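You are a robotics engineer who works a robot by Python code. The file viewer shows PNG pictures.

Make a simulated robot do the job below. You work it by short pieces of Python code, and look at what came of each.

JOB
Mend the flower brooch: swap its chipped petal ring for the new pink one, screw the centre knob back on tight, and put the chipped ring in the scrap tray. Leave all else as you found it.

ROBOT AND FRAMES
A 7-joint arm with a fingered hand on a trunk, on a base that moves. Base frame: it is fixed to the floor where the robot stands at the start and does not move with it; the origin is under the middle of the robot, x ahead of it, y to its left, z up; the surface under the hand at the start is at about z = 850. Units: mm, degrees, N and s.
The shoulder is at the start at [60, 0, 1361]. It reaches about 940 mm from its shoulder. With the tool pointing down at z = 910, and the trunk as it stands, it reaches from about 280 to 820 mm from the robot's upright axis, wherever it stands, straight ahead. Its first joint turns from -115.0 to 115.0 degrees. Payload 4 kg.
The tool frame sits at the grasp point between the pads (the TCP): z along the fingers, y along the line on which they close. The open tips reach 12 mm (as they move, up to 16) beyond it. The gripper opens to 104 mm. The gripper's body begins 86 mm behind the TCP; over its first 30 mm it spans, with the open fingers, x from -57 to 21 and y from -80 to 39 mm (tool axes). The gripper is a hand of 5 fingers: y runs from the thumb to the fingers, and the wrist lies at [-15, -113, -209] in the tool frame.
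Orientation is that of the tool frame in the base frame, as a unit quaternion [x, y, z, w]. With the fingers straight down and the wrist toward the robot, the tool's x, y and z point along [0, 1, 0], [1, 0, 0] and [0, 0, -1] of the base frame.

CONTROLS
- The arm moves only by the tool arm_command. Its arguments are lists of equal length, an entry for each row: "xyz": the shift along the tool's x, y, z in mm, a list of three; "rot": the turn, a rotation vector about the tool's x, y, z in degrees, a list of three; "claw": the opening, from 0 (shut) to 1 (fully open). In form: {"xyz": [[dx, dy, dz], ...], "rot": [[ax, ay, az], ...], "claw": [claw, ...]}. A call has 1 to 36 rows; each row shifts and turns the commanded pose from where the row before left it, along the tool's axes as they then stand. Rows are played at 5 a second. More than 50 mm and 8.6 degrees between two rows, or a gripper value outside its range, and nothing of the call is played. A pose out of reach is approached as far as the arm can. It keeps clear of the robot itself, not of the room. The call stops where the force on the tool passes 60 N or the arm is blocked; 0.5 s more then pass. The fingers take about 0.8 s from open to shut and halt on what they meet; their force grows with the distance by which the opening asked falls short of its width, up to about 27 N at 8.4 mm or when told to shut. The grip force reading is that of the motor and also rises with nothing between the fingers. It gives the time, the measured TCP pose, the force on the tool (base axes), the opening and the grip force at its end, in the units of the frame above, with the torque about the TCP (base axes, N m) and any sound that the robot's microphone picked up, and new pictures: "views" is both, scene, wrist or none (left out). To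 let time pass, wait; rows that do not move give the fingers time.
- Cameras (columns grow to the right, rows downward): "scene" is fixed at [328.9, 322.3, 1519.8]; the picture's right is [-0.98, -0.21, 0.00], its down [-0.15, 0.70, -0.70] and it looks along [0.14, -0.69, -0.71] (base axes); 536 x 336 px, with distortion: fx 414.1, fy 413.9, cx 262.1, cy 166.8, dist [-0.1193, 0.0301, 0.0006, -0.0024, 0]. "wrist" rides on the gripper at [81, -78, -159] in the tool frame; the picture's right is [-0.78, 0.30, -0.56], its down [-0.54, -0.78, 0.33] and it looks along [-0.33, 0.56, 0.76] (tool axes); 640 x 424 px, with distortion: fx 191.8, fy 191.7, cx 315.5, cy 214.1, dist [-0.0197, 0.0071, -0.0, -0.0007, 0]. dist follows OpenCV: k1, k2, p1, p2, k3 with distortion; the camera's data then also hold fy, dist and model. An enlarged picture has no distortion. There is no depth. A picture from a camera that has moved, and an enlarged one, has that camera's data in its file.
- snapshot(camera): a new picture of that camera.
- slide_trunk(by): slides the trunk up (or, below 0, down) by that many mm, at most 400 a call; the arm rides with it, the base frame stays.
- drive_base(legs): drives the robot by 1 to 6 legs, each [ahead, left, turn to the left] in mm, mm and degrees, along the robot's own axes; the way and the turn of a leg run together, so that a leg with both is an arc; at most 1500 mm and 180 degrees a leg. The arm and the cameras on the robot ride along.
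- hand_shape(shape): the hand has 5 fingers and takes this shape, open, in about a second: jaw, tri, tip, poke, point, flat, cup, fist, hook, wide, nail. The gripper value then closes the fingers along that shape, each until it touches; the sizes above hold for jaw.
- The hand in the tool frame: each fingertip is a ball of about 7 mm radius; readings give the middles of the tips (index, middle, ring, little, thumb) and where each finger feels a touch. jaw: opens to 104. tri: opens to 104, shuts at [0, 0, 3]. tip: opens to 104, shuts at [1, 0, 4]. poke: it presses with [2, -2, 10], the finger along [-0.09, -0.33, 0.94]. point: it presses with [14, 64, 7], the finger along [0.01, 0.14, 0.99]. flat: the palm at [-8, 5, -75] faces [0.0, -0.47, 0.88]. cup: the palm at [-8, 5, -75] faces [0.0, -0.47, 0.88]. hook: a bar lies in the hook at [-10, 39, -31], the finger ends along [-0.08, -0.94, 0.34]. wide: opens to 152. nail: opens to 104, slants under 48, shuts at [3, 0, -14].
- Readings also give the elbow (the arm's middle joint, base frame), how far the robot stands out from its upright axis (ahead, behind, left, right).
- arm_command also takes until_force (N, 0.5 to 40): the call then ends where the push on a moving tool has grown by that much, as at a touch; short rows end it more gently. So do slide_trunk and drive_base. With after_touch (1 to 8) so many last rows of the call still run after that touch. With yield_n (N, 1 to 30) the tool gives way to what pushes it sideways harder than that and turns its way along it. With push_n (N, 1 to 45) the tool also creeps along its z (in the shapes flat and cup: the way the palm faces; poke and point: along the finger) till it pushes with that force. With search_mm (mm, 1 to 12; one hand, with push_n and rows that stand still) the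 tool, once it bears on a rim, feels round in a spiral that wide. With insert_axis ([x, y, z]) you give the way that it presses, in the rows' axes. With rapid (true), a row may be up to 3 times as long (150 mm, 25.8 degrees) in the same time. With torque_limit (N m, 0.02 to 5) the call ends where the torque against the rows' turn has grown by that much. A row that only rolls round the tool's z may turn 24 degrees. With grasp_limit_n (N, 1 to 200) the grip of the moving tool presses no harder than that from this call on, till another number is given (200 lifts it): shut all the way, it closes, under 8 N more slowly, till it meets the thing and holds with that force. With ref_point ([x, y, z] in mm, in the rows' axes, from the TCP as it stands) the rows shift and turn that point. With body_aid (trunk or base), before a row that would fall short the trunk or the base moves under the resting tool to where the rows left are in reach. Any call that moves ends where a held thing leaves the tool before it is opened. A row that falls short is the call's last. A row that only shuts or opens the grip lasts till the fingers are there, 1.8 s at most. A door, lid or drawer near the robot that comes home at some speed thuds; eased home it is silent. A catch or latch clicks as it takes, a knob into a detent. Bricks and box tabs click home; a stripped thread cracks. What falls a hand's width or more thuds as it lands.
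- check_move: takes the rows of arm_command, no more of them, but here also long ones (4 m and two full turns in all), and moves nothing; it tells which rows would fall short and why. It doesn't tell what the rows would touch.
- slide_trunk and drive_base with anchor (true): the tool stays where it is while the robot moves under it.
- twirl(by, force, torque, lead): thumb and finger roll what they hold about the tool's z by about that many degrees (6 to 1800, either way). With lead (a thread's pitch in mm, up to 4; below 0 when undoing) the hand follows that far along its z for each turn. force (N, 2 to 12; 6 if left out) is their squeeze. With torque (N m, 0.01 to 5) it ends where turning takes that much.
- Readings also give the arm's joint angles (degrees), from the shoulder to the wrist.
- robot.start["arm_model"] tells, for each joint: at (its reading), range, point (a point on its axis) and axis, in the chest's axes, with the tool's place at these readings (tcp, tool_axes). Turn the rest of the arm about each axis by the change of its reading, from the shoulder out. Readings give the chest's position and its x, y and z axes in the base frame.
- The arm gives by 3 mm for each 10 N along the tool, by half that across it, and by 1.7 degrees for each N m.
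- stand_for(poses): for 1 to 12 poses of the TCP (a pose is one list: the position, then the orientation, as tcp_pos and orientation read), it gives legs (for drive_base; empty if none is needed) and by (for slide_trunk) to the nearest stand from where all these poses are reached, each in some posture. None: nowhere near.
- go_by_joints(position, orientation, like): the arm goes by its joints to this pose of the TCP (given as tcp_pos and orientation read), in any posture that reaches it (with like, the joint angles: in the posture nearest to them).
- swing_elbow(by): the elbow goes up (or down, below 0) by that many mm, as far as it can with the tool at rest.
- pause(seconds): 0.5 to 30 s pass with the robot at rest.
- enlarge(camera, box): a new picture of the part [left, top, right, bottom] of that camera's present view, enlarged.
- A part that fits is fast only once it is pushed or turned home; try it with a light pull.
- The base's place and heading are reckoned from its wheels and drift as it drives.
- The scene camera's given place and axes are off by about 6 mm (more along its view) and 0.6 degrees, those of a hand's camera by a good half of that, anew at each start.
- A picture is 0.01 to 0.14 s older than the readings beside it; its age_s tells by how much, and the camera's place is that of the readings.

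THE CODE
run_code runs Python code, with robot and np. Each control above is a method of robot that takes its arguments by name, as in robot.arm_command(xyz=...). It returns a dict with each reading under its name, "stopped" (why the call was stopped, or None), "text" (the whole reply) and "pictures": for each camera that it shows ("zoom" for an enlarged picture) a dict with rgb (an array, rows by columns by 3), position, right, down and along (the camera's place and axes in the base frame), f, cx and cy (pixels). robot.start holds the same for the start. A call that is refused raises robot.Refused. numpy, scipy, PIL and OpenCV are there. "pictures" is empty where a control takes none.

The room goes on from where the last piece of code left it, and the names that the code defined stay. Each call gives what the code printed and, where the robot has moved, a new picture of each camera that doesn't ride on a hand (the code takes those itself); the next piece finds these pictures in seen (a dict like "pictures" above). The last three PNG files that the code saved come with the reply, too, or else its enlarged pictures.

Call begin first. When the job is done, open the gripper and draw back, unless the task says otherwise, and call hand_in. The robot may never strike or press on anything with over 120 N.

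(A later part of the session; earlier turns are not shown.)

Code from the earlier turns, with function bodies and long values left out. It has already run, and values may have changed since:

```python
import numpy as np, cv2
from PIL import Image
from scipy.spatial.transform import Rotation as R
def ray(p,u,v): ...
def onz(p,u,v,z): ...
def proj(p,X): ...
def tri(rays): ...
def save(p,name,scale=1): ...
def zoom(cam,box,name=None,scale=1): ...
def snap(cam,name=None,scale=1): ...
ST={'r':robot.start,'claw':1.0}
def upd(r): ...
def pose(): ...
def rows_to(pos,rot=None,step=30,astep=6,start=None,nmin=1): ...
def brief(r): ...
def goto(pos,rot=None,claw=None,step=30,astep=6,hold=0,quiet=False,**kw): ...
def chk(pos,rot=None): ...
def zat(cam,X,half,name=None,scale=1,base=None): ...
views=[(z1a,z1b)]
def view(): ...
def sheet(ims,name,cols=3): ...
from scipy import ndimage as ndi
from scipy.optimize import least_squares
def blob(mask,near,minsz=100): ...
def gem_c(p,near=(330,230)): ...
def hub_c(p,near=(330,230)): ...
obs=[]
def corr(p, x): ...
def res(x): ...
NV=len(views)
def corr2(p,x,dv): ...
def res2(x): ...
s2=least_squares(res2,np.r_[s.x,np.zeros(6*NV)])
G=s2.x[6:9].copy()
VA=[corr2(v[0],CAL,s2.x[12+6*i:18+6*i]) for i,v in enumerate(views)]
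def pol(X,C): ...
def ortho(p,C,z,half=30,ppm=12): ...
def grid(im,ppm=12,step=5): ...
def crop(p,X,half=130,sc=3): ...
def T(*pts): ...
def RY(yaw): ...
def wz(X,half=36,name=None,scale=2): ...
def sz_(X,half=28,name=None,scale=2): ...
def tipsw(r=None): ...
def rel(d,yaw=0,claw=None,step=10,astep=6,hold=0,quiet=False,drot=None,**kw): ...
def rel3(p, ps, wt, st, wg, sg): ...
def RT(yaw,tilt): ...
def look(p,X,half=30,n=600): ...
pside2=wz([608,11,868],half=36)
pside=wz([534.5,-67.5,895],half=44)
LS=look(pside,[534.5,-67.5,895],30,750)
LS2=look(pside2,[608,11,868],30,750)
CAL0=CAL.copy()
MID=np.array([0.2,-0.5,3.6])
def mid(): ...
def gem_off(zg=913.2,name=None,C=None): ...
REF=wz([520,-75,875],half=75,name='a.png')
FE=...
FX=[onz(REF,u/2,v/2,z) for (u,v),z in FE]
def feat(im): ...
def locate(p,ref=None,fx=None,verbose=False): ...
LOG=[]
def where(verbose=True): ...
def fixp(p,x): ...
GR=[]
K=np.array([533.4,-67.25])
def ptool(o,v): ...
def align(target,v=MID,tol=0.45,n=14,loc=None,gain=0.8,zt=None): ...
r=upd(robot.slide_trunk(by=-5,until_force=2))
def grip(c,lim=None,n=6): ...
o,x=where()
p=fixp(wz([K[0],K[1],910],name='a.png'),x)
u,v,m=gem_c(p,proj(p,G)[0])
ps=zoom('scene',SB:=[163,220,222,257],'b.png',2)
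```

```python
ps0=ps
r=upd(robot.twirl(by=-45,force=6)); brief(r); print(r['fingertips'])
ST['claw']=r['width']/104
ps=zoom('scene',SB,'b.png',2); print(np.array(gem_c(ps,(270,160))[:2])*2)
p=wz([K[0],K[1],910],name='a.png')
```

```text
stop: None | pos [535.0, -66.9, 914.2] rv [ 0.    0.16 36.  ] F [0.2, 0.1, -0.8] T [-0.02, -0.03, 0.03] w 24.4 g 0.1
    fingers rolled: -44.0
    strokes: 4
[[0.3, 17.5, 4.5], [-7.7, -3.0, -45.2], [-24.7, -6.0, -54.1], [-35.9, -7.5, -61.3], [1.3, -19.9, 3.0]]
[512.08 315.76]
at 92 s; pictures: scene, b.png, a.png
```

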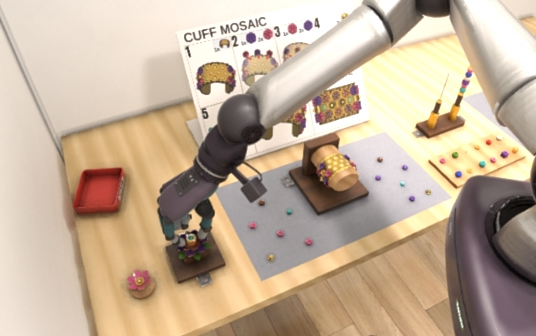

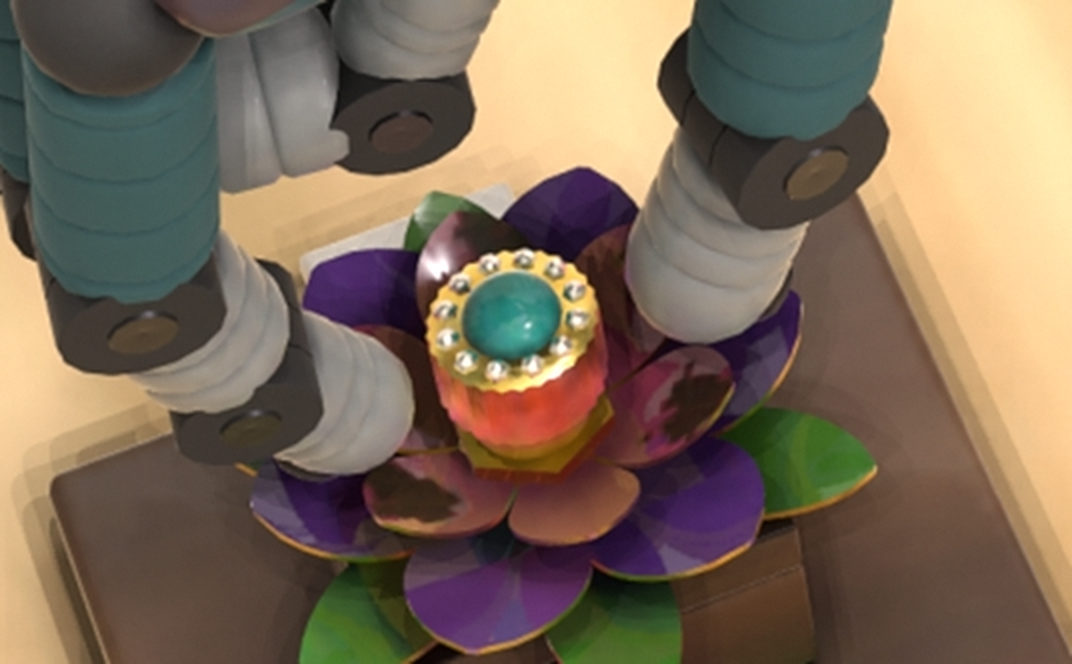

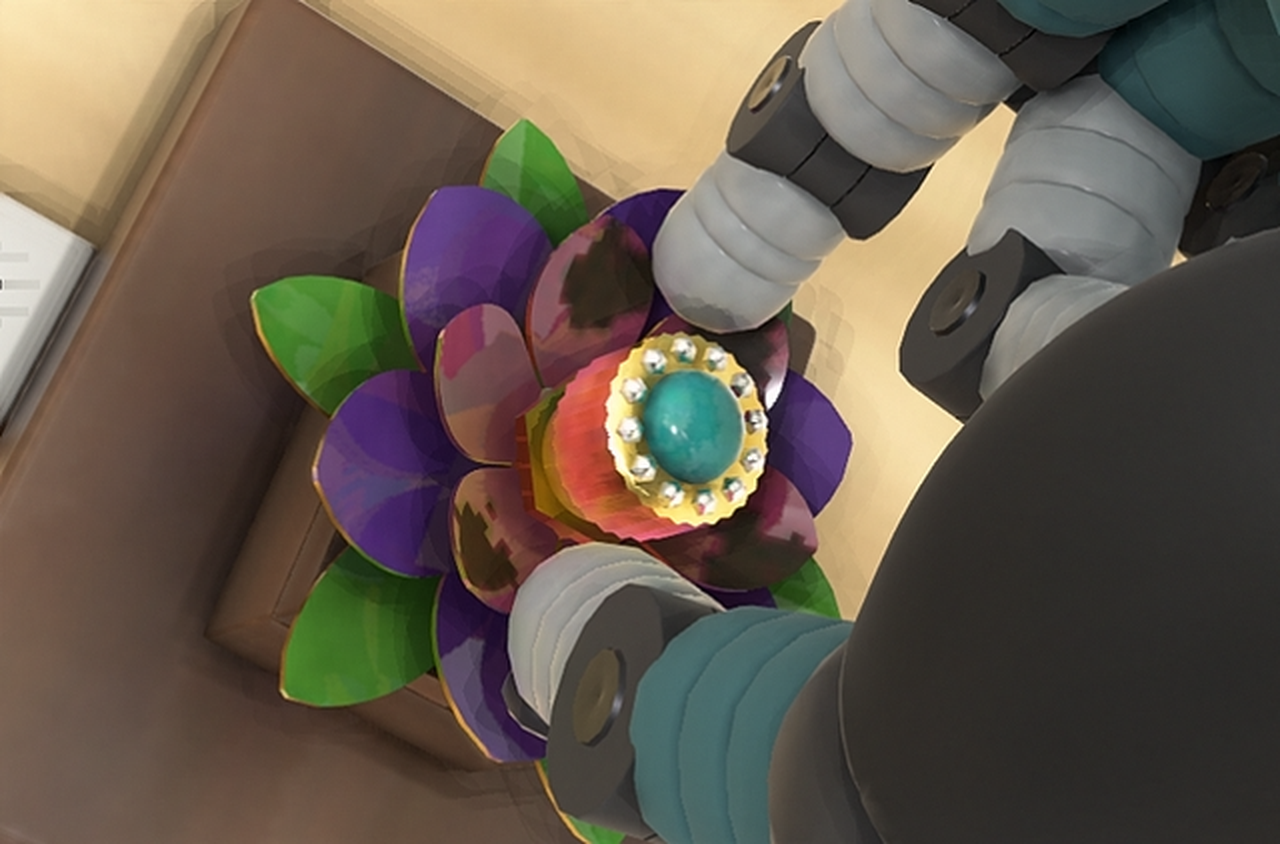

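```python
r=grip(0,14,n=5)
def turn(deg,n,ref=(0.5,-1.4,0),dz=0,hold=2,**kw):
    # deg about the tool's z (positive = clockwise from above)
    r=upd(robot.arm_command(xyz=[[0,0,dz/n]]*n+[[0,0,0]]*hold,rot=[[0,0,deg/n]]*n+[[0,0,0]]*hold,claw=[ST['claw']]*(n+hold),ref_point=list(ref),**kw)); brief(r); return r
for i in range(3):
    r=turn(-5,2,torque_limit=0.35)
    if r['stopped']: break
print(r['fingertips'][0],r['fingertips'][4])
ps=zoom('scene',SB,'b.png',2); print(np.array(gem_c(ps,(270,160))[:2])*2)
```

```text
stop: None | pos [535.0, -66.8, 914.3] rv [ 0.    0.16 36.  ] F [-0.5, 0.2, -0.8] T [0.0, -0.01, 0.01] w 15.3 g 8.4
    mean force: [-0.3, 0.11, 0.09]
    touch: [[-0.1, 8.4, 4.0], -, -, -, [-0.4, -8.8, 1.5]]
    joints allow a turn about the tool's z of: [0.0, -170.0]
   tips [0.6, 11.9, 4.1] [-0.5, -15.1, 1.4]
stop: None | pos [534.0, -67.0, 913.9] rv [ 0.25  0.08 40.71] F [0.2, 0.5, 0.2] T [-0.02, 0.0, 0.0] w 14.5 g 6.2
    mean force: [-0.07, -0.32, -0.06]
    touch: [[0.2, 7.9, 3.9], -, -, -, [1.6, -8.5, 3.3]]
    joints allow a turn about the tool's z of: [0.0, -160.0]
stop: None | pos [534.4, -67.5, 913.7] rv [ 0.17  0.33 45.69] F [0.3, -1.4, 0.8] T [0.0, -0.04, -0.04] w 13.8 g 8.7
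    mean force: [0.01, -0.08, 0.15]
    touch: [[0.4, 8.2, 3.7], -, -, -, [2.0, -9.5, 2.8]]
    joints allow a turn about the tool's z of: [10.0, -160.0]
stop: None | pos [534.2, -67.4, 913.9] rv [ 0.25  0.25 50.85] F [-0.4, -0.7, -0.4] T [0.03, -0.01, 0.0] w 11.4 g 14.3
    mean force: [0.55, -0.61, 0.08]
    touch: [[0.7, 8.0, 3.8], -, -, -, [2.5, -7.5, 3.0]]
    joints allow a turn about the tool's z of: [10.0, -150.0]
[0.9, 12.1, 4.4] [1.6, -13.7, 2.9]
[511.5  318.53]
at 98 s; pictures: scene, b.png
```

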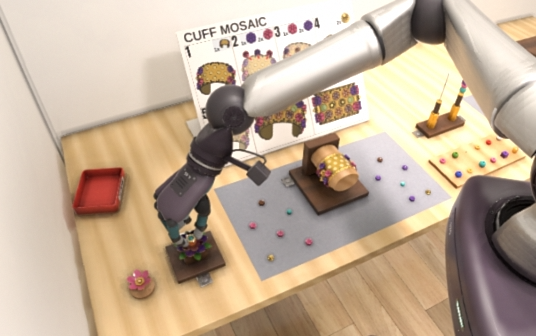

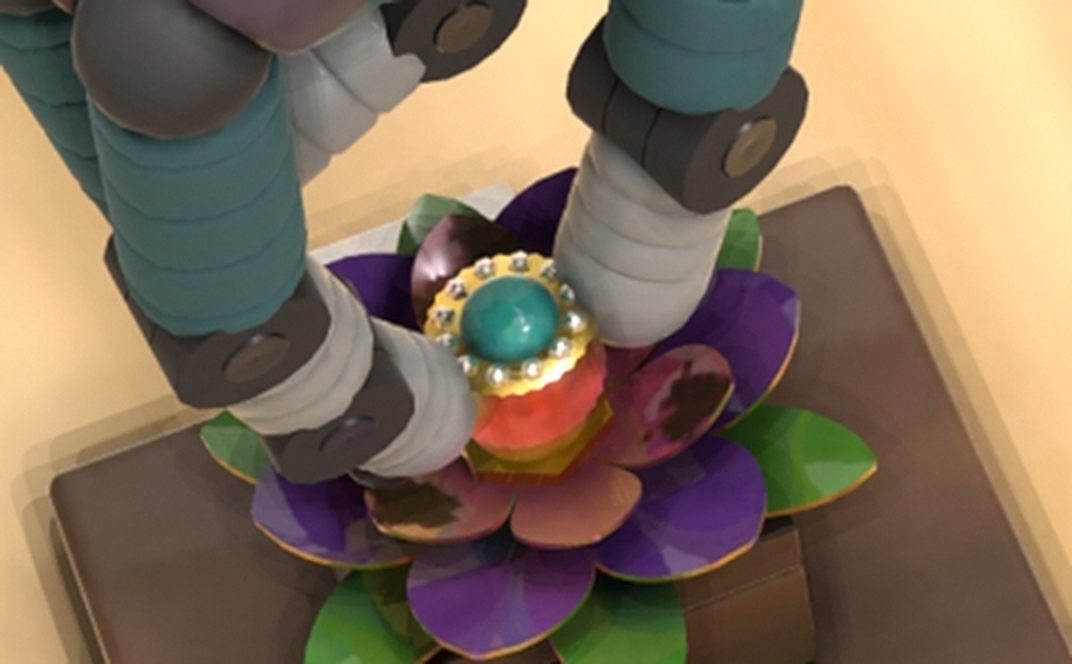

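```python
def sfix(p):
    o=dict(p); o['position']=p['position']-SO2; return o
u,v,_=gem_c(ps0,(270,160)); SO2=onz(ps0,512.08/2,315.76/2,913.2-5.5)-np.array([K[0],K[1],913.2])
def pearls(p,zg=913.2,C=None):
    C=K if C is None else C
    u,v,m=gem_c(p,proj(p,[C[0],C[1],zg])[0]); X=onz(p,u,v,zg)
    th=np.radians(np.arange(0,360,2.)); out=0
    S=cv2.cvtColor(p['rgb'],cv2.COLOR_RGB2HSV)[...,1].astype(np.float32)
    for rr in (6.4,6.9,7.4):
        U=proj(p,np.stack([X[0]+rr*np.cos(th),X[1]+rr*np.sin(th),np.full_like(th,zg-0.4)],1))
        s=-ndi.map_coordinates(S,[U[:,1],U[:,0]],order=1); out+=np.sum((s-s.mean())*np.exp(12j*th))
    return round(np.degrees(np.angle(out))/12%30,1), round(abs(out)/540,1), X
print(SO2, pearls(sfix(ps0)), pearls(sfix(ps)))
for i in range(4):
    r=turn(-6,2,ref=(1,-0.8,0),torque_limit=0.35)
    ps=zoom('scene',SB); print('   ',pearls(sfix(ps)),r['fingertips'][0],r['fingertips'][4])
    if r['stopped']: break
save(ps,'b.png',2)
```

```text
[ 6.94  1.48 -5.5 ] (np.float64(7.3), np.float64(14.2), array([533.05, -67.31, 913.2 ])) (np.float64(8.2), np.float64(11.7), array([533.35, -66.92, 913.2 ]))
stop: None | pos [535.9, -66.5, 913.8] rv [ 0.34  0.17 56.65] F [0.1, 0.3, 1.7] T [0.0, 0.0, -0.08] w 11.5 g 13.9
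    mean force: [-0.45, -0.66, 1.18]
    touch: [[1.2, 7.6, 5.1], -, -, -, [2.3, -8.4, 3.2]]
    joints allow a turn about the tool's z of: [20.0, -150.0]
    (np.float64(9.0), np.float64(11.8), array([533.43, -66.9 , 913.2 ])) [0.9, 12.1, 4.4] [2.0, -12.7, 3.2]
stop: None | pos [535.1, -65.2, 914.4] rv [ 0.43  0.26 62.34] F [0.2, -2.1, 2.0] T [0.03, -0.02, -0.14] w 11.2 g 13.7
    mean force: [-0.29, -2.0, 1.91]
    touch: [[0.6, 7.2, 4.4], -, -, -, [1.9, -9.6, 3.5]]
    joints allow a turn about the tool's z of: [20.0, -140.0]
    (np.float64(10.5), np.float64(12.1), array([533.36, -66.85, 913.2 ])) [-0.1, 11.2, 3.0] [3.1, -13.5, 3.0]
stop: None | pos [534.9, -65.5, 914.2] rv [ 0.69  0.17 68.57] F [1.2, -1.2, 1.3] T [-0.04, -0.02, -0.1] w 11.5 g 14.2
    mean force: [0.93, -0.73, 2.43]
    touch: [[0.3, 7.5, 4.8], -, -, -, [2.7, -8.6, 3.1]]
    joints allow a turn about the tool's z of: [30.0, -130.0]
    (np.float64(16.1), np.float64(13.2), array([533.26, -67.03, 913.2 ])) [1.0, 12.5, 3.6] [3.1, -13.5, 3.0]
stop: None | pos [535.1, -65.3, 915.5] rv [ 0.26  0.26 74.6 ] F [-1.5, 0.4, 0.3] T [-0.01, 0.04, -0.07] w 12.5 g 14.1
    mean force: [-1.07, 0.21, -0.18]
    touch: [[0.4, 7.3, 2.6], -, -, -, [-0.8, -8.6, 2.9]]
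    joints allow a turn about the tool's z of: [40.0, -130.0]
    (np.float64(5.8), np.float64(14.0), array([534.46, -67.81, 913.2 ])) [0.9, 10.6, 3.6] [-1.0, -14.1, 3.1]
at 102 s; pictures: scene, b.png
```

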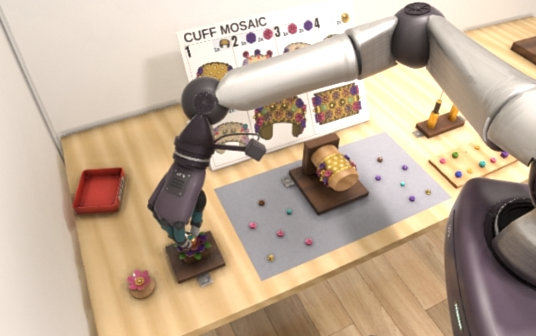

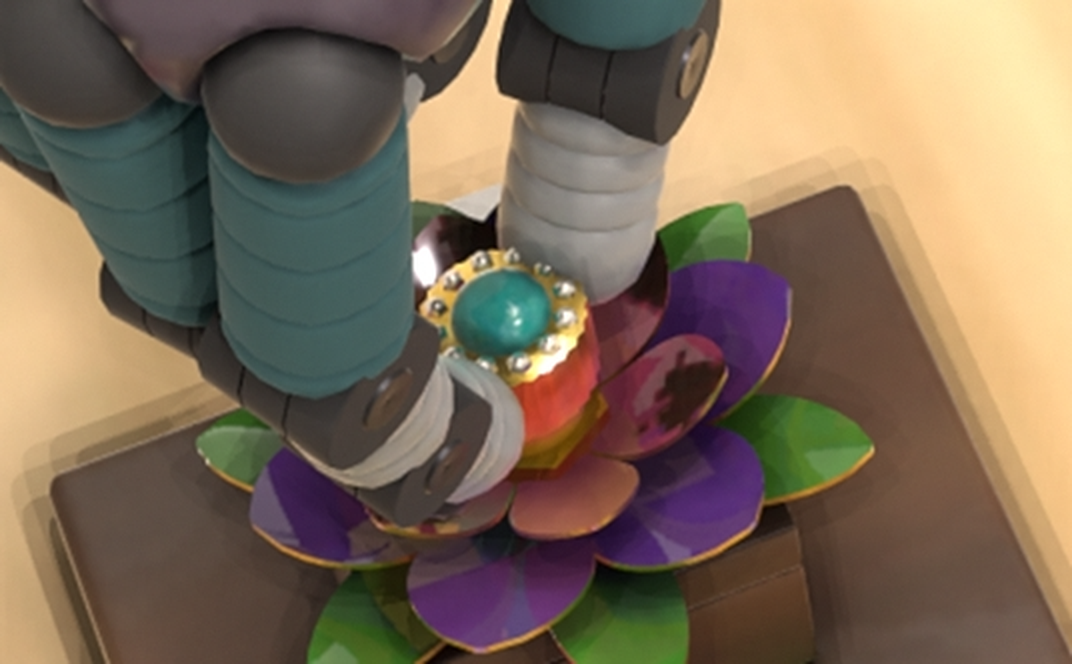

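```python
grip(0.24,n=4)
ps=zoom('scene',SB); print(pearls(sfix(ps)))
rel([0,0,14],hold=1)
r=goto([534.5,-67,928],RY(36),hold=1); print(r['joint angles'])
ps=zoom('scene',SB,'b.png',2); print(pearls(sfix(ps)))
o,x=where()
```

```text
stop: None | pos [536.5, -65.2, 916.7] rv [ 0.17  0.17 74.83] F [0.8, 1.2, 2.8] T [0.0, 0.0, -0.01] w 24.4 g 0.1
    mean force: [-0.25, 0.77, 1.61]
    touch: [[-1.5, 17.9, 10.7], -, -, -, [3.7, -21.2, 11.6]]
    joints allow a turn about the tool's z of: [40.0, -130.0]
   tips [0.0, 18.4, 4.0] [-0.3, -18.7, 3.0]
(np.float64(5.1), np.float64(14.8), array([533.19, -67.8 , 913.2 ]))
stop: None | pos [536.0, -65.4, 928.7] rv [ 0.09  0.26 74.83] F [1.0, 0.1, -0.9] T [0.02, 0.02, 0.02] w 23.7 g 0.0
    joints allow a turn about the tool's z of: [40.0, -130.0]
stop: None | pos [534.0, -67.2, 927.8] rv [ 0.08 -0.08 36.  ] F [0.9, -0.4, 0.1] T [0.03, -0.05, 0.01] w 23.7 g 0.0
    joints allow a turn about the tool's z of: [0.0, -170.0]
[67.9, 78.5, 65.0, 105.2, -81.1, 26.1, -5.2]
(np.float64(4.1), np.float64(15.4), array([533.29, -67.41, 913.2 ]))
13 feat, corr [ 0.54  0.91 -0.68 -0.9   0.43 -0.56] rms 0.6572057922757465
tcp true [534.54 -66.29 927.12] read [534.  -67.2 927.8]
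at 108 s; pictures: scene, b.png
```

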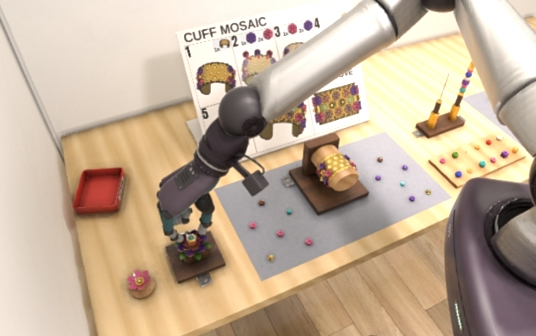

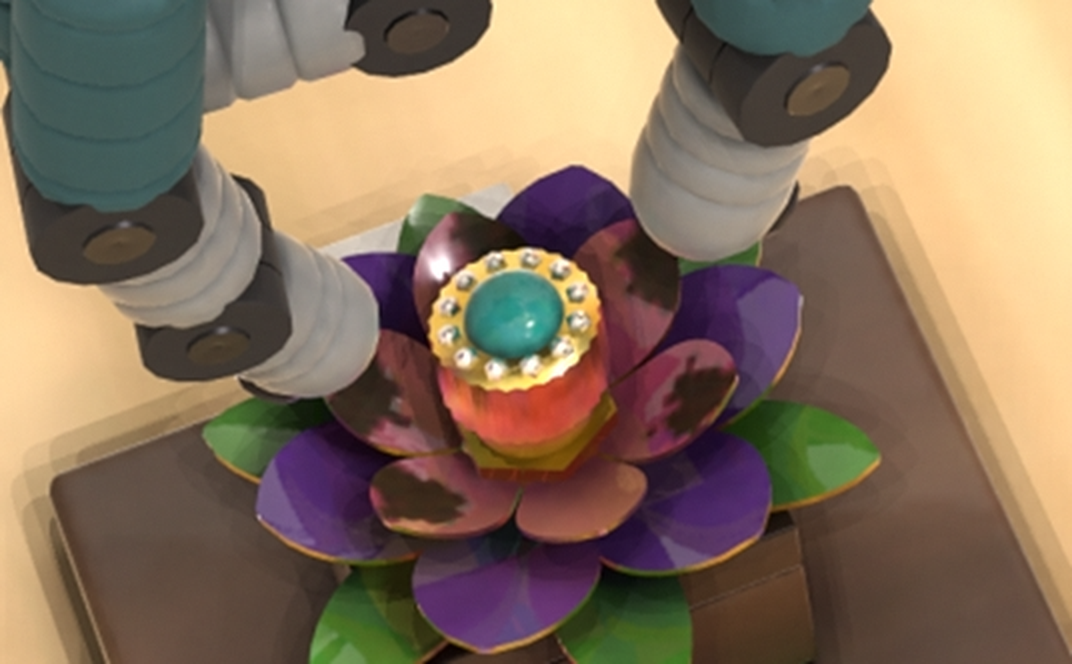

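```python
def zat_xy(p,u,v,xy):
    o,d=ray(p,u,v); t=np.dot(np.array(xy)-o[:2],d[:2])/np.dot(d[:2],d[:2]); X=o+d*t; return X
a=LS2['along'][:2]/np.linalg.norm(LS2['along'][:2]); Pc=np.array([608.5,11.5])
print('stand bottom',zat_xy(LS2,380,697,Pc-21.7*a),'base top',zat_xy(LS2,380,627,Pc-21.7*a),'hub top',zat_xy(LS2,383,305,Pc),'hub bottom front',zat_xy(LS2,383,391,Pc-8.3*a))
print('tips',zat_xy(LS2,129,263,Pc+21.3*np.array([np.cos(2.19),np.sin(2.19)])),zat_xy(LS2,421,168,Pc+21.3*np.array([1,0.1])))
Kc=np.array([534.3,-67.3]); a=LS['along'][:2]/np.linalg.norm(LS['along'][:2])
print('knob top',zat_xy(LS,381,146,Kc),'gem top',zat_xy(LS,381,99,Kc),'flute bottom',zat_xy(LS,274,275,Kc+8.7*np.array([-a[1],a[0]])),'pink tip',zat_xy(LS,565,213,Kc+21.3*np.array([np.cos(-.95),np.sin(-.95)])),zat_xy(LS,136,235,Kc+21.3*np.array([np.cos(1.15),np.sin(1.15)])))
print(LS['position'],LS['along'],LS2['along'])
```

```text
stand bottom [587.61   5.57 849.32] base top [587.61   5.58 855.05] hub top [608.75  10.49 873.63] hub bottom front [600.68   8.53 869.21]
tips [596.55  27.6  879.41] [630.1   12.33 879.32]
knob top [534.22 -67.97 913.65] gem top [534.22 -67.97 917.32] flute bottom [535.29 -59.63 903.31] pink tip [546.55 -85.25 904.76] [542.99 -49.02 904.91]
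[370.24 -47.28 949.48] [ 0.94 -0.12 -0.31] [ 0.92  0.23 -0.32]
at 108 s; pictures: none, as the robot has not moved
```

```python
def uncorr(p,x):
    q=R.from_quat(p['q']); D=(q*R.from_rotvec(x[3:6],degrees=True)*q.inv()).inv()
    o=dict(p); o['position']=p['position']-q.apply(x[:3])
    for k in ('right','down','along'): o[k]=D.apply(p[k])
    return o
sA=uncorr(pside,CAL0); sB=uncorr(pside2,CAL0)
def px_from(L,p,u,v):
    o,d=ray(L,u,v); return proj(p,o+200*d)[0]
ob2=[(p,k,u,v,i//2) for i,(p,k,u,v) in enumerate(obs)]
ob2+=[(sA,2,*px_from(LS,pside,381,146),NV),(sB,1,*px_from(LS2,pside2,383,305),NV),(sB,3,*px_from(LS2,pside2,380,697),NV)]
v0=views[1][0]; tipX=v0['tcp']+R.from_quat(v0['q']).apply(MID); tipU=proj(corr(v0,CAL0),tipX)[0]+[0.3,3.2]
aS=LS2['along'][:2]/np.linalg.norm(LS2['along'][:2])
def res3(x):
    out=[]; Gx=x[6:9]; Px=x[9:12]
    pts=[Gx,Px,Gx-[0,0,1.1],np.r_[Px[:2]-21.7*aS,850.]]
    for p,k,u,v,i in ob2:
        X=pts[k]; pc=corr2(p,x,x[12+6*i:18+6*i]); d=(X-pc['position'])@pc['along']
        out+=list((proj(pc,X)[0]-[u,v])*d/p['f']/(0.15 if k<3 else 0.4))
    out+=list((proj(corr(v0,x),tipX)[0]-tipU)/2.0)
    out+=list(x[:3]/2.5)+list(x[3:6]/0.25)
    out+=list((x[12:].reshape(-1,6)/[.55,.55,.55,.09,.09,.09]).ravel())
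    return np.array(out)
s3=least_squares(res3,np.r_[s2.x,np.zeros(6)]); print(s3.x[:12]); print(np.sqrt(np.diag(np.linalg.inv(s3.jac.T@s3.jac)))[:12]); print(s3.x[12:].reshape(-1,6)); print(s3.cost*2, s3.fun[:42])
```

```text
[  0.95   0.45  -0.4    0.02   0.03  -0.27 534.28 -67.44 914.45 607.07  10.72 873.97]
[0.7  0.77 0.98 0.16 0.14 0.16 0.39 0.36 0.43 0.42 0.5  0.37]
[[ 0.39 -0.09 -0.31 -0.03 -0.    0.02]
 [ 0.56  0.49  0.11  0.05 -0.07  0.03]
 [ 0.23 -0.45  0.16 -0.05 -0.03 -0.  ]
 [-0.73  0.38 -0.19  0.05  0.09  0.01]
 [ 0.14 -0.1  -0.07 -0.02 -0.01 -0.02]
 [-0.34 -0.26  1.08  0.03 -0.04 -0.01]
 [-0.34 -0.13 -0.12 -0.01  0.03 -0.03]
 [ 0.08  0.16 -0.39 -0.02  0.04  0.  ]]
23.528803636963527 [-0.05 -0.76  0.06  0.68 -0.14 -0.18  0.07 -0.18  0.09 -0.1   0.12 -0.04 -0.13 -0.14  0.2   0.55 -0.09 -0.16  0.14  0.18  0.54  1.3  -0.19 -1.28 -0.17  0.07
  0.14  0.11 -0.12 -0.23 -0.27  0.09  0.5   0.35 -0.86 -0.15  0.38  0.18 -0.16  0.07  0.12 -1.08]
at 108 s; pictures: none, as the robot has not moved
```

```python
CAL=s3.x[:6].copy(); G=s3.x[6:9].copy(); P=s3.x[9:12].copy(); ZG=G[2]
REF0,FX0=REF,FX
REF=wz([520,-75,875],half=80,name='a.png')
print(2*proj(REF,FX0[:6]))
p=wz(G); print(pearls(p,ZG))
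```

```text
[[586.22 150.3 ]
 [400.86 486.51]
 [713.47 625.1 ]
 [435.8  218.27]
 [381.8  304.  ]
 [449.76 276.39]]
(np.float64(3.7), np.float64(20.2), array([533.06, -67.19, 914.45]))
at 108 s; pictures: a.png
```

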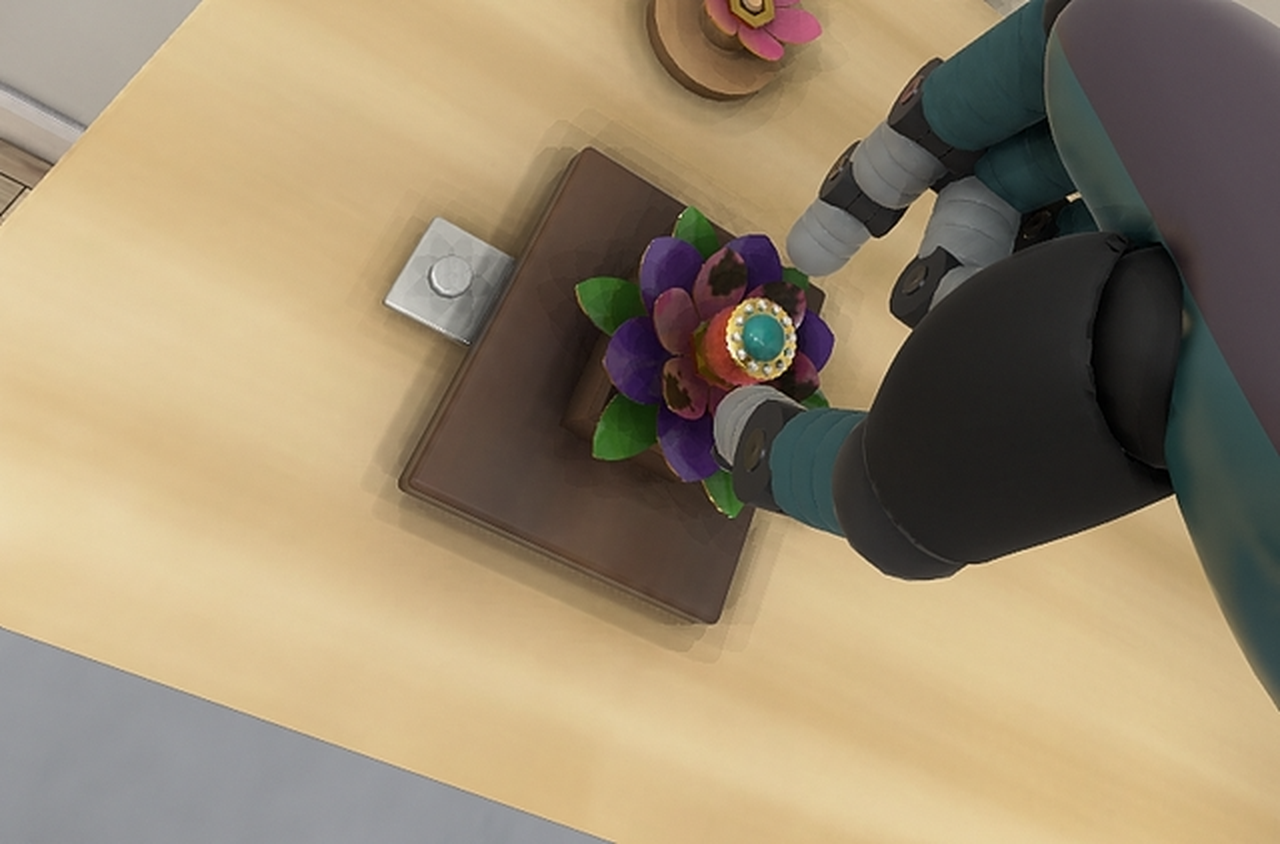

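```python
FE=[((587,148),860),((400,488),851),((716,622),857),((437,217),852),((384,304),852),((450,276),854),((516,260),856),((470,343),853)]
FX=[onz(REF,u/2,v/2,z) for (u,v),z in FE]
def locate(p,ref=None,fx=None,verbose=False):
    ref=REF if ref is None else ref; fx=FX if fx is None else fx
    ppm=6; ob=[]
    for X in fx:
        a=feat(ortho(ref,X,X[2],5,ppm)); b=feat(ortho(p,X,X[2],10,ppm))
        c=cv2.matchTemplate(b,a,cv2.TM_CCOEFF_NORMED); iy,ix=np.unravel_index(c.argmax(),c.shape)
        if c.max()<0.8 or min(ix,iy)==0 or ix==c.shape[1]-1 or iy==c.shape[0]-1: continue
        sx=0.5*(c[iy,ix-1]-c[iy,ix+1])/(c[iy,ix-1]-2*c[iy,ix]+c[iy,ix+1]); sy=0.5*(c[iy-1,ix]-c[iy+1,ix])/(c[iy-1,ix]-2*c[iy,ix]+c[iy+1,ix])
        c0=(c.shape[0]-1)/2
        Y=X+np.array([-(iy+sy-c0)/ppm,-(ix+sx-c0)/ppm,0]); ob.append((X,proj(p,Y)[0]))
    Xs=np.array([o[0] for o in ob]); U=np.array([o[1] for o in ob])
    def f(x): return np.r_[((proj(fixp(p,x),Xs)-U)*220/p['f']/0.1).ravel(),x[:3]/2,x[3:]/0.12]
    s=least_squares(f,np.zeros(6),loss='soft_l1')
    if verbose: print(len(ob),'feat, corr',s.x,'rms',round(np.sqrt(np.mean(s.fun[:-6]**2))*0.1,2))
    return fixp(p,s.x),s.x
LOG=[]
K=np.array([533.06,-67.19])
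def trunk(by,f=2):
    r=upd(robot.slide_trunk(by=float(by),until_force=f) if f else robot.slide_trunk(by=float(by))); brief(r); return r
rel([0,0,-7],hold=1)
GM=np.array([0.3,-1.0,3.6])   # where a held knob's axis lies in the tool frame
o,x=align(K,GM,tol=0.5)
trunk(915.2-o['tcp'][2])
o,x=where(); print(ptool(o,GM))
p=fixp(wz(G),x); print(pearls(p,ZG)); print(np.mean(LOG,0))
```

```text
stop: None | pos [534.1, -66.9, 920.8] rv [ 0.08 -0.08 36.  ] F [0.2, 0.0, 0.3] T [0.01, -0.01, 0.02] w 23.7 g 0.0
    joints allow a turn about the tool's z of: [0.0, -170.0]
0 err [ 0.9  -0.01] z 917.82
1 err [ 0.98 -0.09] z 917.89
2 err [-1.02  1.62] z 917.28
3 err [-0.37 -1.67] z 918.37
4 err [-1.96  0.5 ] z 917.19
5 err [-1.43 -0.99] z 918.81
6 err [ 2.69 -1.54] z 918.03
7 err [-1.11  1.27] z 919.05
8 err [1.49 0.76] z 918.43
9 err [ 0.29 -0.47] z 916.67
10 err [ 0.11 -0.55] z 916.57
11 err [ 0.22 -0.13] z 916.76
stop: None | pos [535.3, -68.0, 916.2] rv [ 0.16  0.   36.  ] F [0.3, 0.7, 0.9] T [-0.03, 0.01, 0.03] w 23.7 g 0.1
8 feat, corr [-0.81 -0.17 -0.96 -0.02  0.01  0.1 ] rms 0.03
tcp true [534.49 -68.17 915.24] read [535.3 -68.  916.2]
[533.51 -68.51 911.64]
(np.float64(3.3), np.float64(18.4), array([532.9 , -67.24, 914.45]))
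[-0.66  0.43  0.05 -0.02  0.    0.06]
at 115 s; pictures: scene, 270_zoom.png, 273_zoom.png, 275_zoom.png
```

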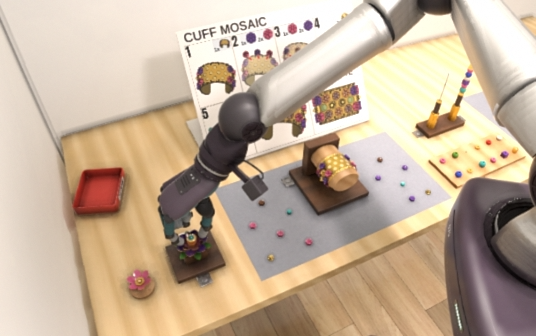

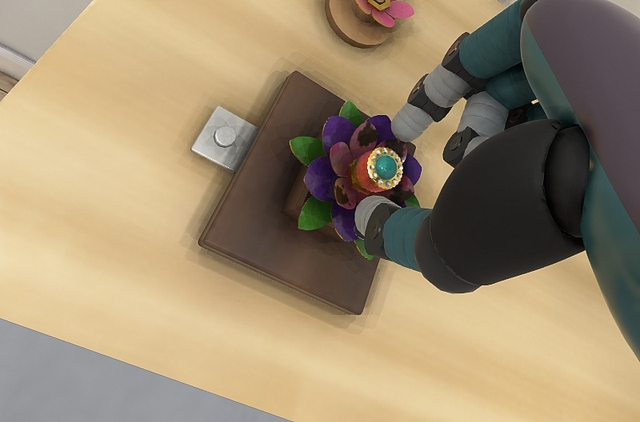

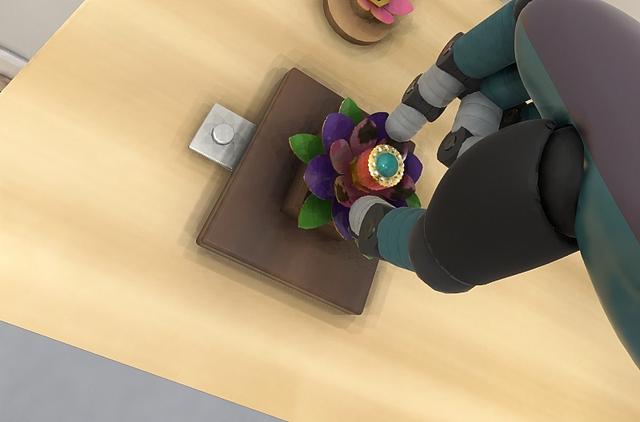

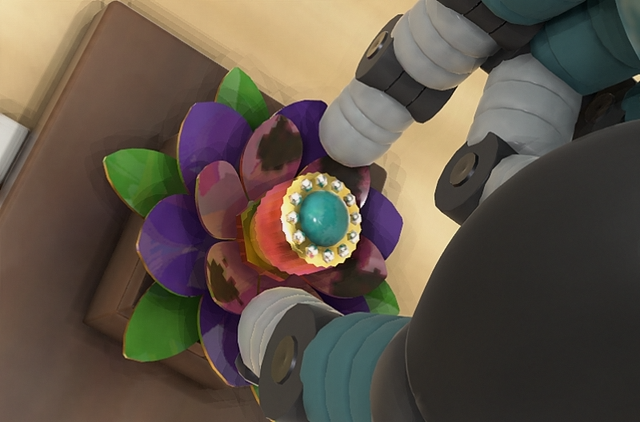

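```python
def tiny(): Image.fromarray(np.zeros((8,8,3),np.uint8)).save('z.png')
def fine(target,v,tol=0.35,n=14,loc=None,mx=0.5,zt=None,verbose=True):
    loc=loc or where
    for i in range(n+1):
        o,x=loc(False); c=ptool(o,v); e=np.r_[np.array(target[:2])-c[:2], 0 if zt is None else zt-c[2]]
        if verbose: print(i,'err',e,'z',round(c[2],2))
        if (np.linalg.norm(e[:2])<tol and abs(e[2])<0.5) or i==n: break
        r=rel(e*min(1,mx/np.linalg.norm(e)),hold=1,quiet=True)
        if r['stopped']: break
    return o,x
K=np.array([532.95,-67.22])
o,x=fine(K,GM); tiny()
```

```text
0 err [-0.56  1.29  0.  ] z 911.64
1 err [-0.58  1.2   0.  ] z 911.54
2 err [-0.12 -0.45  0.  ] z 912.74
3 err [ 0.02 -0.66  0.  ] z 912.48
4 err [-0.   -0.63  0.  ] z 912.49
5 err [0.11 0.05 0.  ] z 912.77
at 118 s; pictures: scene, z.png
```

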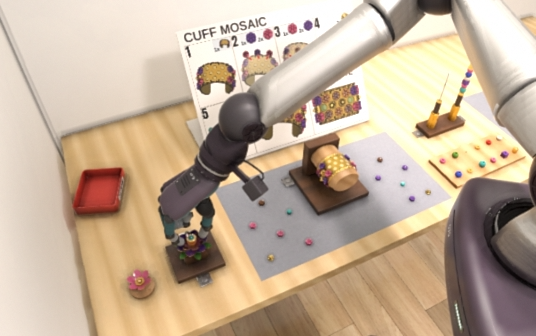

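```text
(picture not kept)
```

```python
o,x=fine(K,GM,tol=0.6,zt=911.5,n=20)
def knob3d(x=None,zg=None):
    zg=ZG if zg is None else zg
    if x is None: _,x=where(False)
    p=fixp(wz([K[0],K[1],zg]),x); ps=sfix(zoom('scene',SB))
    u,v,_=gem_c(p,proj(p,[K[0],K[1],zg])[0]); u2,v2,_=gem_c(ps,proj(ps,[K[0],K[1],zg])[0])
    X,e=tri([ray(p,u,v),ray(ps,u2,v2)]); print('gem3d',X,np.round(e,2),'wrist on axis',zat_xy(p,u,v,K),'scene on axis',zat_xy(ps,u2,v2,K),'pearls',pearls(p,X[2])[:2])
    return X,p,ps
ps=zoom('scene',SB); u,v,_=gem_c(ps,(257,158)); SO2=onz(ps,u,v,ZG-6.5)-np.r_[K,ZG]
X,p,ps=knob3d(x)
r=upd(robot.twirl(by=-135,force=5)); brief(r); ST['claw']=0.21
X,p,ps=knob3d()
sheet([p['rgb'],ps['rgb']],'a.png',2)
```

```text
0 err [ 0.11  0.05 -1.27] z 912.77
1 err [-0.01  0.77 -0.5 ] z 912.0
2 err [ 0.01  0.73 -0.52] z 912.02
3 err [ 1.95  1.5  -1.35] z 912.85
4 err [ 0.51  0.19 -0.21] z 911.71
gem3d [532.91 -67.18 914.6 ] [0.01 0.01] wrist on axis [532.95 -67.19 914.56] scene on axis [532.93 -67.23 914.5 ] pearls (np.float64(3.5), np.float64(20.3))
stop: it turns too hard, or the strokes slip, at about 0.11 N m | pos [534.7, -67.7, 915.6] rv [ 0.16  0.   36.  ] F [-1.3, 0.0, 2.3] T [-0.03, 0.04, -0.04] w 18.6 g 0.0
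    mean force: [0.12, 0.8, 0.24]
    touch: [[8.8, 18.0, 10.3], -, -, -, [-9.1, -18.1, 9.5]]
    fingers rolled: -65.0
    strokes: 2
    stopped: it turns too hard, or the strokes slip, at about 0.11 N m
gem3d [533.19 -66.86 914.36] [0.08 0.08] wrist on axis [533.02 -66.8  914.47] scene on axis [533.31 -67.02 914.21] pearls (np.float64(5.1), np.float64(13.2))
at 127 s; pictures: scene, a.png
```

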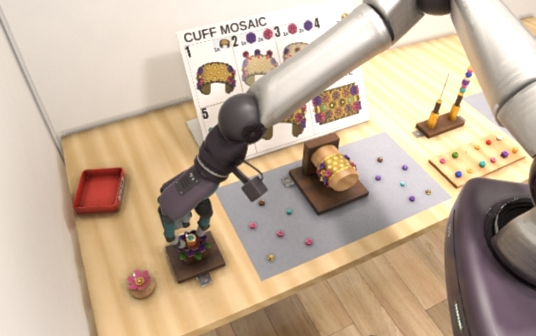

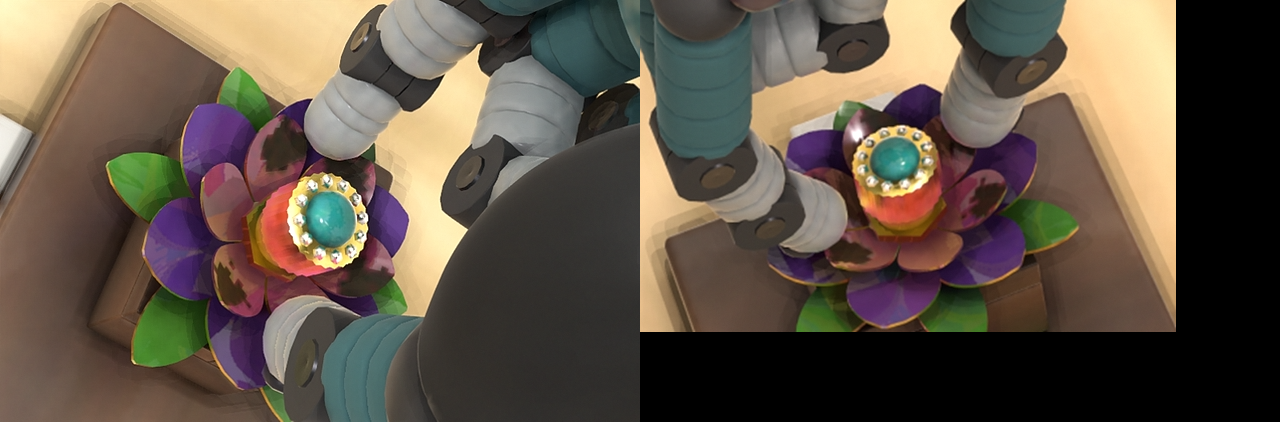

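```python
r=rel([0,0,5],claw=0.23,hold=3); print(r['fingertips'])
o,x=fine(K,GM,tol=0.6,n=10)
r=rel([0,0,911.8-ptool(o,GM)[2]],hold=1)
o,x=fine(K,GM,tol=0.7,zt=911.6,n=12)
r=grip(0,12,n=9)
ps=zoom('scene',SB,'b.png'); print(pearls(sfix(ps),ZG))
```

```text
stop: None | pos [534.7, -68.2, 920.1] rv [ 0.16 -0.16 36.1 ] F [-0.4, 0.0, 0.0] T [0.04, 0.0, 0.0] w 23.8 g 0.1
    mean force: [-0.04, -0.11, 0.01]
    joints allow a turn about the tool's z of: [0.0, -170.0]
[[1.0, 19.3, 3.6], [-9.2, -3.8, -47.3], [-25.1, -6.8, -55.1], [-36.3, -7.7, -60.9], [0.1, -18.8, 3.4]]
0 err [ 0.01 -0.36  0.  ] z 916.72
stop: None | pos [534.8, -66.2, 914.1] rv [ 0.16 -0.16 36.  ] F [0.3, -0.6, -0.2] T [-0.01, 0.05, -0.01] w 23.9 g 0.1
    joints allow a turn about the tool's z of: [0.0, -170.0]
0 err [-0.33 -1.86  2.1 ] z 909.5
1 err [-0.03 -1.18  2.33] z 909.27
2 err [-0.8   1.79 -1.69] z 913.29
3 err [-0.84  1.87 -1.69] z 913.29
4 err [ 2.27  0.65 -0.32] z 911.92
5 err [ 0.05 -1.29 -0.83] z 912.43
6 err [ 0.25  0.09 -0.8 ] z 912.4
7 err [ 0.34  0.2  -0.34] z 911.94
stop: None | pos [535.0, -67.0, 913.6] rv [ 0.08  0.08 36.  ] F [-1.2, 0.3, 0.5] T [-0.02, 0.04, -0.04] w 16.8 g 12.2
    mean force: [-0.22, 0.25, 0.05]
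    touch: [[-2.1, 17.9, 8.1], -, -, -, [-3.0, -16.7, 9.9]]
    joints allow a turn about the tool's z of: [0.0, -170.0]
   tips [0.2, 14.8, 4.3] [0.7, -16.4, 3.1]
(np.float64(5.8), np.float64(12.8), array([531.47, -67.55, 914.45]))
at 135 s; pictures: scene, b.png
```

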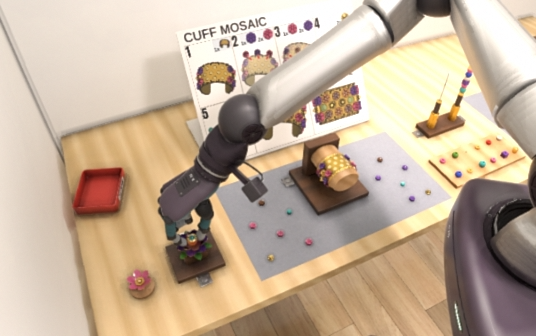

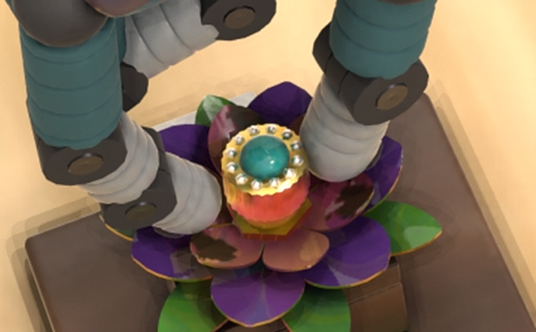

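```python
r=rel([0,0,1.5],claw=0.22,hold=3)
X,p,ps=knob3d()
o,x=fine(K,GM,tol=0.7,zt=913.2,n=12)
r=grip(0,5,n=8)
o,x=where(); print(ptool(o,GM))
X,p,ps=knob3d(x)
sheet([p['rgb'],ps['rgb']],'a.png',2)
```

```text
stop: None | pos [535.9, -67.2, 916.3] rv [ 0.16  0.   36.  ] F [0.2, 0.2, -0.5] T [-0.03, 0.0, 0.01] w 22.7 g 0.1
    mean force: [-0.4, -0.05, -0.51]
    joints allow a turn about the tool's z of: [0.0, -170.0]
gem3d [532.87 -67.   914.42] [0.03 0.03] wrist on axis [532.99 -67.01 914.2 ] scene on axis [532.99 -67.2  914.14] pearls (np.float64(4.4), np.float64(18.5))
0 err [-1.45 -0.46 -0.29] z 913.49
1 err [ 0.53 -1.03  1.15] z 912.05
2 err [1.15 0.18 0.83] z 912.37
3 err [0.98 0.3  0.9 ] z 912.3
4 err [-0.04 -0.23 -1.1 ] z 914.3
5 err [ 0.09 -0.08 -1.14] z 914.34
6 err [-1.25  1.24  1.94] z 911.26
7 err [-1.19  1.35  2.02] z 911.18
8 err [-0.93  1.13  1.66] z 911.54
9 err [0.18 0.74 0.54] z 912.66
10 err [ 0.26 -1.25 -0.12] z 913.32
11 err [ 0.38 -1.18 -0.07] z 913.27
12 err [-1.14  1.65 -1.34] z 914.54
stop: None | pos [535.7, -67.8, 917.8] rv [ 0.08 -0.08 36.  ] F [0.1, -0.4, 0.0] T [0.05, -0.04, -0.02] w 9.4 g 4.5
    mean force: [0.51, -0.1, 0.3]
    touch: [[1.6, 8.5, 5.6], -, -, -, [1.9, -9.6, 3.6]]
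    joints allow a turn about the tool's z of: [0.0, -170.0]
   tips [1.9, 12.7, 5.8] [0.4, -14.9, 2.8]
8 feat, corr [-0.37 -0.97  0.62 -0.02 -0.    0.13] rms 0.02
tcp true [535.33 -68.77 918.42] read [535.7 -67.8 917.8]
[534.35 -69.12 914.82]
gem3d [532.13 -66.66 915.13] [0.08 0.08] wrist on axis [533.02 -66.84 913.95] scene on axis [532.53 -67.45 913.78] pearls (np.float64(4.9), np.float64(16.7))
at 145 s; pictures: scene, a.png
```

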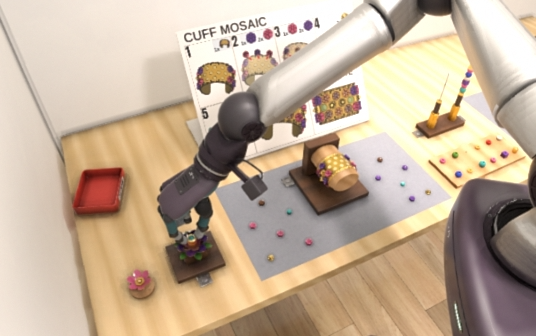

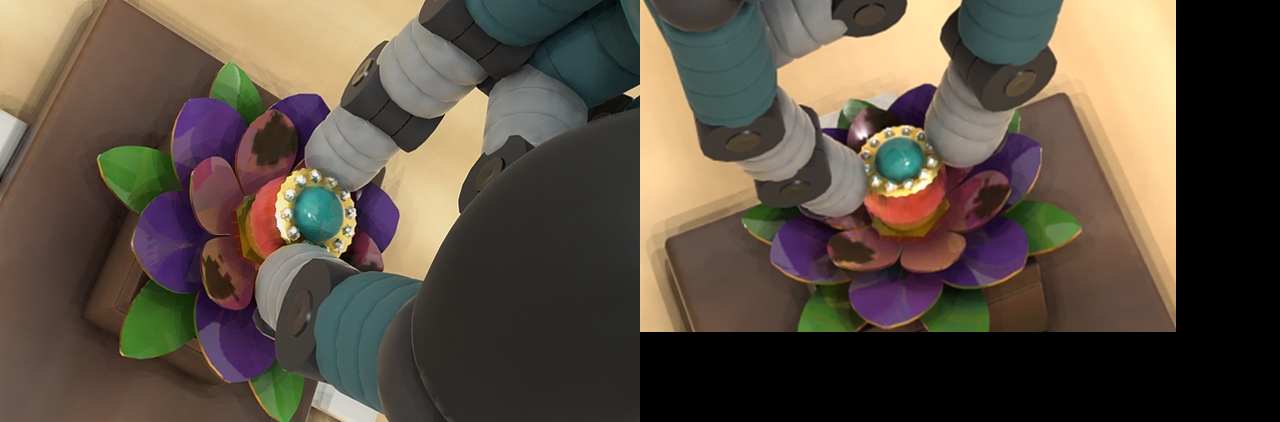

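```python
grip(0.23,n=3)
rel([0,0,7],hold=2,quiet=True)
cum=np.zeros(3); q36=RY(36)
def raw(d,n=1,hold=0,**kw):
    global cum
    cum=cum+np.array(d,float); dt=(q36.inv().apply(np.array(d,float))/n).tolist()
    return upd(robot.arm_command(xyz=[dt]*n+[[0,0,0]]*hold,rot=[[0,0,0]]*(n+hold),claw=[ST['claw']]*(n+hold),**kw))
o0,_=where(False); T0=o0['tcp']
def rep(tag):
    o,x=where(False); print(tag,'true-cmd',o['tcp']-T0-cum,'read-cmd',np.array(ST['r']['tcp_pos'])-T0-cum,'t',ST['r']['t'],ST['r']['joint angles'],ST['r']['chest position'])
for i in range(2): raw([0,0,0],5); rep('hold')
for d in ([0,0,3],[0,0,-3],[0,0,3],[0,0,-3]): raw(d,1,6); rep('z fast+hold')
for d in ([0,0,3],[0,0,-3],[0,0,3],[0,0,-3]): raw(d,10,0); rep('z slow')
for d in ([0,0,3],[0,0,-3],[0,0,3],[0,0,-3]): raw(d,1,0); rep('z fast')
for i in range(4): raw([0,0,-0.1],1); rep('0.1')
tiny()
```

```text
stop: None | pos [535.5, -67.8, 917.6] rv [ 0.08 -0.08 36.  ] F [0.5, 0.8, -0.9] T [0.0, -0.01, 0.01] w 23.0 g 0.1
    mean force: [0.14, 0.12, 0.21]
    joints allow a turn about the tool's z of: [0.0, -170.0]
   tips [-0.5, 19.9, 3.7] [0.6, -20.6, 3.5]
hold true-cmd [-0.08  0.06 -0.01] read-cmd [ 0.37 -0.44  1.08] t 148.5 [67.7, 78.5, 64.6, 104.9, -80.7, 25.7, -5.7] [1.0, -1.8, 1225.0]
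hold true-cmd [-0.06  0.04 -0.03] read-cmd [ 0.37 -0.44  1.08] t 149.6 [67.7, 78.5, 64.6, 104.9, -80.7, 25.7, -5.7] [1.0, -1.8, 1225.0]
z fast+hold true-cmd [ 1.56 -1.89  2.73] read-cmd [ 2.07 -2.14  2.78] t 151.1 [67.8, 78.2, 65.0, 104.9, -80.1, 26.1, -6.0] [1.0, -1.8, 1225.0]
z fast+hold true-cmd [-0.75 -1.34  2.02] read-cmd [ 1.17 -2.14  2.78] t 152.6 [67.6, 78.4, 64.6, 104.8, -80.4, 25.7, -5.8] [1.0, -1.8, 1225.0]
z fast+hold true-cmd [ 1.75 -1.21  1.81] read-cmd [ 1.37 -1.14  2.18] t 154.1 [67.7, 78.2, 64.8, 105.0, -80.2, 25.9, -5.8] [1.0, -1.8, 1225.0]
z fast+hold true-cmd [ 0.35 -1.95  2.32] read-cmd [ 1.17 -1.74  1.58] t 155.6 [67.7, 78.4, 64.5, 104.8, -80.3, 25.7, -6.0] [1.0, -1.8, 1225.0]
z slow true-cmd [ 0.13 -1.29  1.03] read-cmd [ 1.47 -2.34  1.28] t 157.7 [67.6, 78.1, 64.7, 104.9, -80.0, 25.8, -5.9] [1.0, -1.8, 1225.0]
z slow true-cmd [ 1.42 -0.    1.65] read-cmd [ 1.57 -0.94  1.08] t 160.3 [67.5, 78.3, 64.4, 104.7, -80.2, 25.6, -6.0] [1.0, -1.8, 1225.0]
z slow true-cmd [-0.56 -0.21  5.07] read-cmd [ 1.27 -0.74  3.28] t 162.6 [67.6, 78.0, 64.7, 104.9, -79.8, 25.8, -6.1] [1.0, -1.8, 1225.0]
z slow true-cmd [0.29 0.22 0.86] read-cmd [ 1.27 -0.04  1.28] t 165.0 [67.7, 78.8, 64.9, 104.7, -80.9, 26.1, -5.7] [1.0, -1.8, 1225.0]
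z fast true-cmd [-0.31 -1.07  2.57] read-cmd [ 1.37 -1.24  1.88] t 165.7 [67.9, 78.5, 65.2, 104.9, -80.4, 26.3, -5.9] [1.0, -1.8, 1225.0]
z fast true-cmd [-0.07 -1.55  1.48] read-cmd [ 1.37 -1.84  1.08] t 166.3 [67.7, 78.7, 64.8, 104.8, -80.7, 26.0, -5.8] [1.0, -1.8, 1225.0]
z fast true-cmd [-0.67 -0.85  1.63] read-cmd [ 0.67 -0.74  1.38] t 166.9 [67.8, 78.4, 65.0, 104.9, -80.5, 26.1, -5.7] [0.9, -1.8, 1225.0]
z fast true-cmd [ 0.03 -0.68  1.99] read-cmd [ 0.37 -1.24  1.48] t 167.5 [67.8, 78.7, 64.7, 104.8, -80.6, 25.9, -6.0] [1.0, -1.8, 1225.0]
0.1 true-cmd [ 0.24 -0.54  1.86] read-cmd [ 0.47 -1.14  1.38] t 167.7 [67.8, 78.7, 64.7, 104.8, -80.6, 25.9, -5.9] [1.0, -1.8, 1225.0]
0.1 true-cmd [ 0.11 -0.54  2.02] read-cmd [ 0.37 -1.14  1.48] t 168.0 [67.8, 78.7, 64.7, 104.8, -80.6, 25.9, -5.9] [1.0, -1.8, 1225.0]
0.1 true-cmd [ 0.13 -0.53  2.04] read-cmd [ 0.37 -1.14  1.58] t 168.3 [67.8, 78.7, 64.7, 104.8, -80.6, 25.9, -5.9] [1.0, -1.8, 1225.0]
0.1 true-cmd [ 0.13 -0.66  2.33] read-cmd [ 0.37 -1.24  1.78] t 168.6 [67.8, 78.7, 64.7, 104.8, -80.6, 25.9, -5.9] [1.0, -1.8, 1225.0]
at 169 s; pictures: scene, z.png
```

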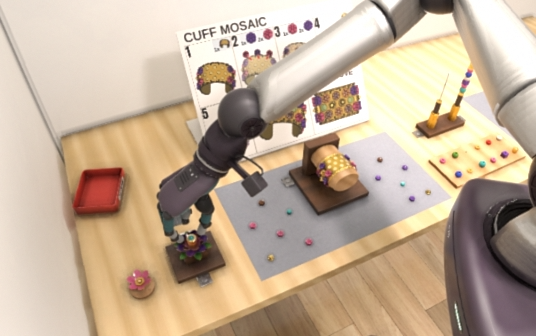

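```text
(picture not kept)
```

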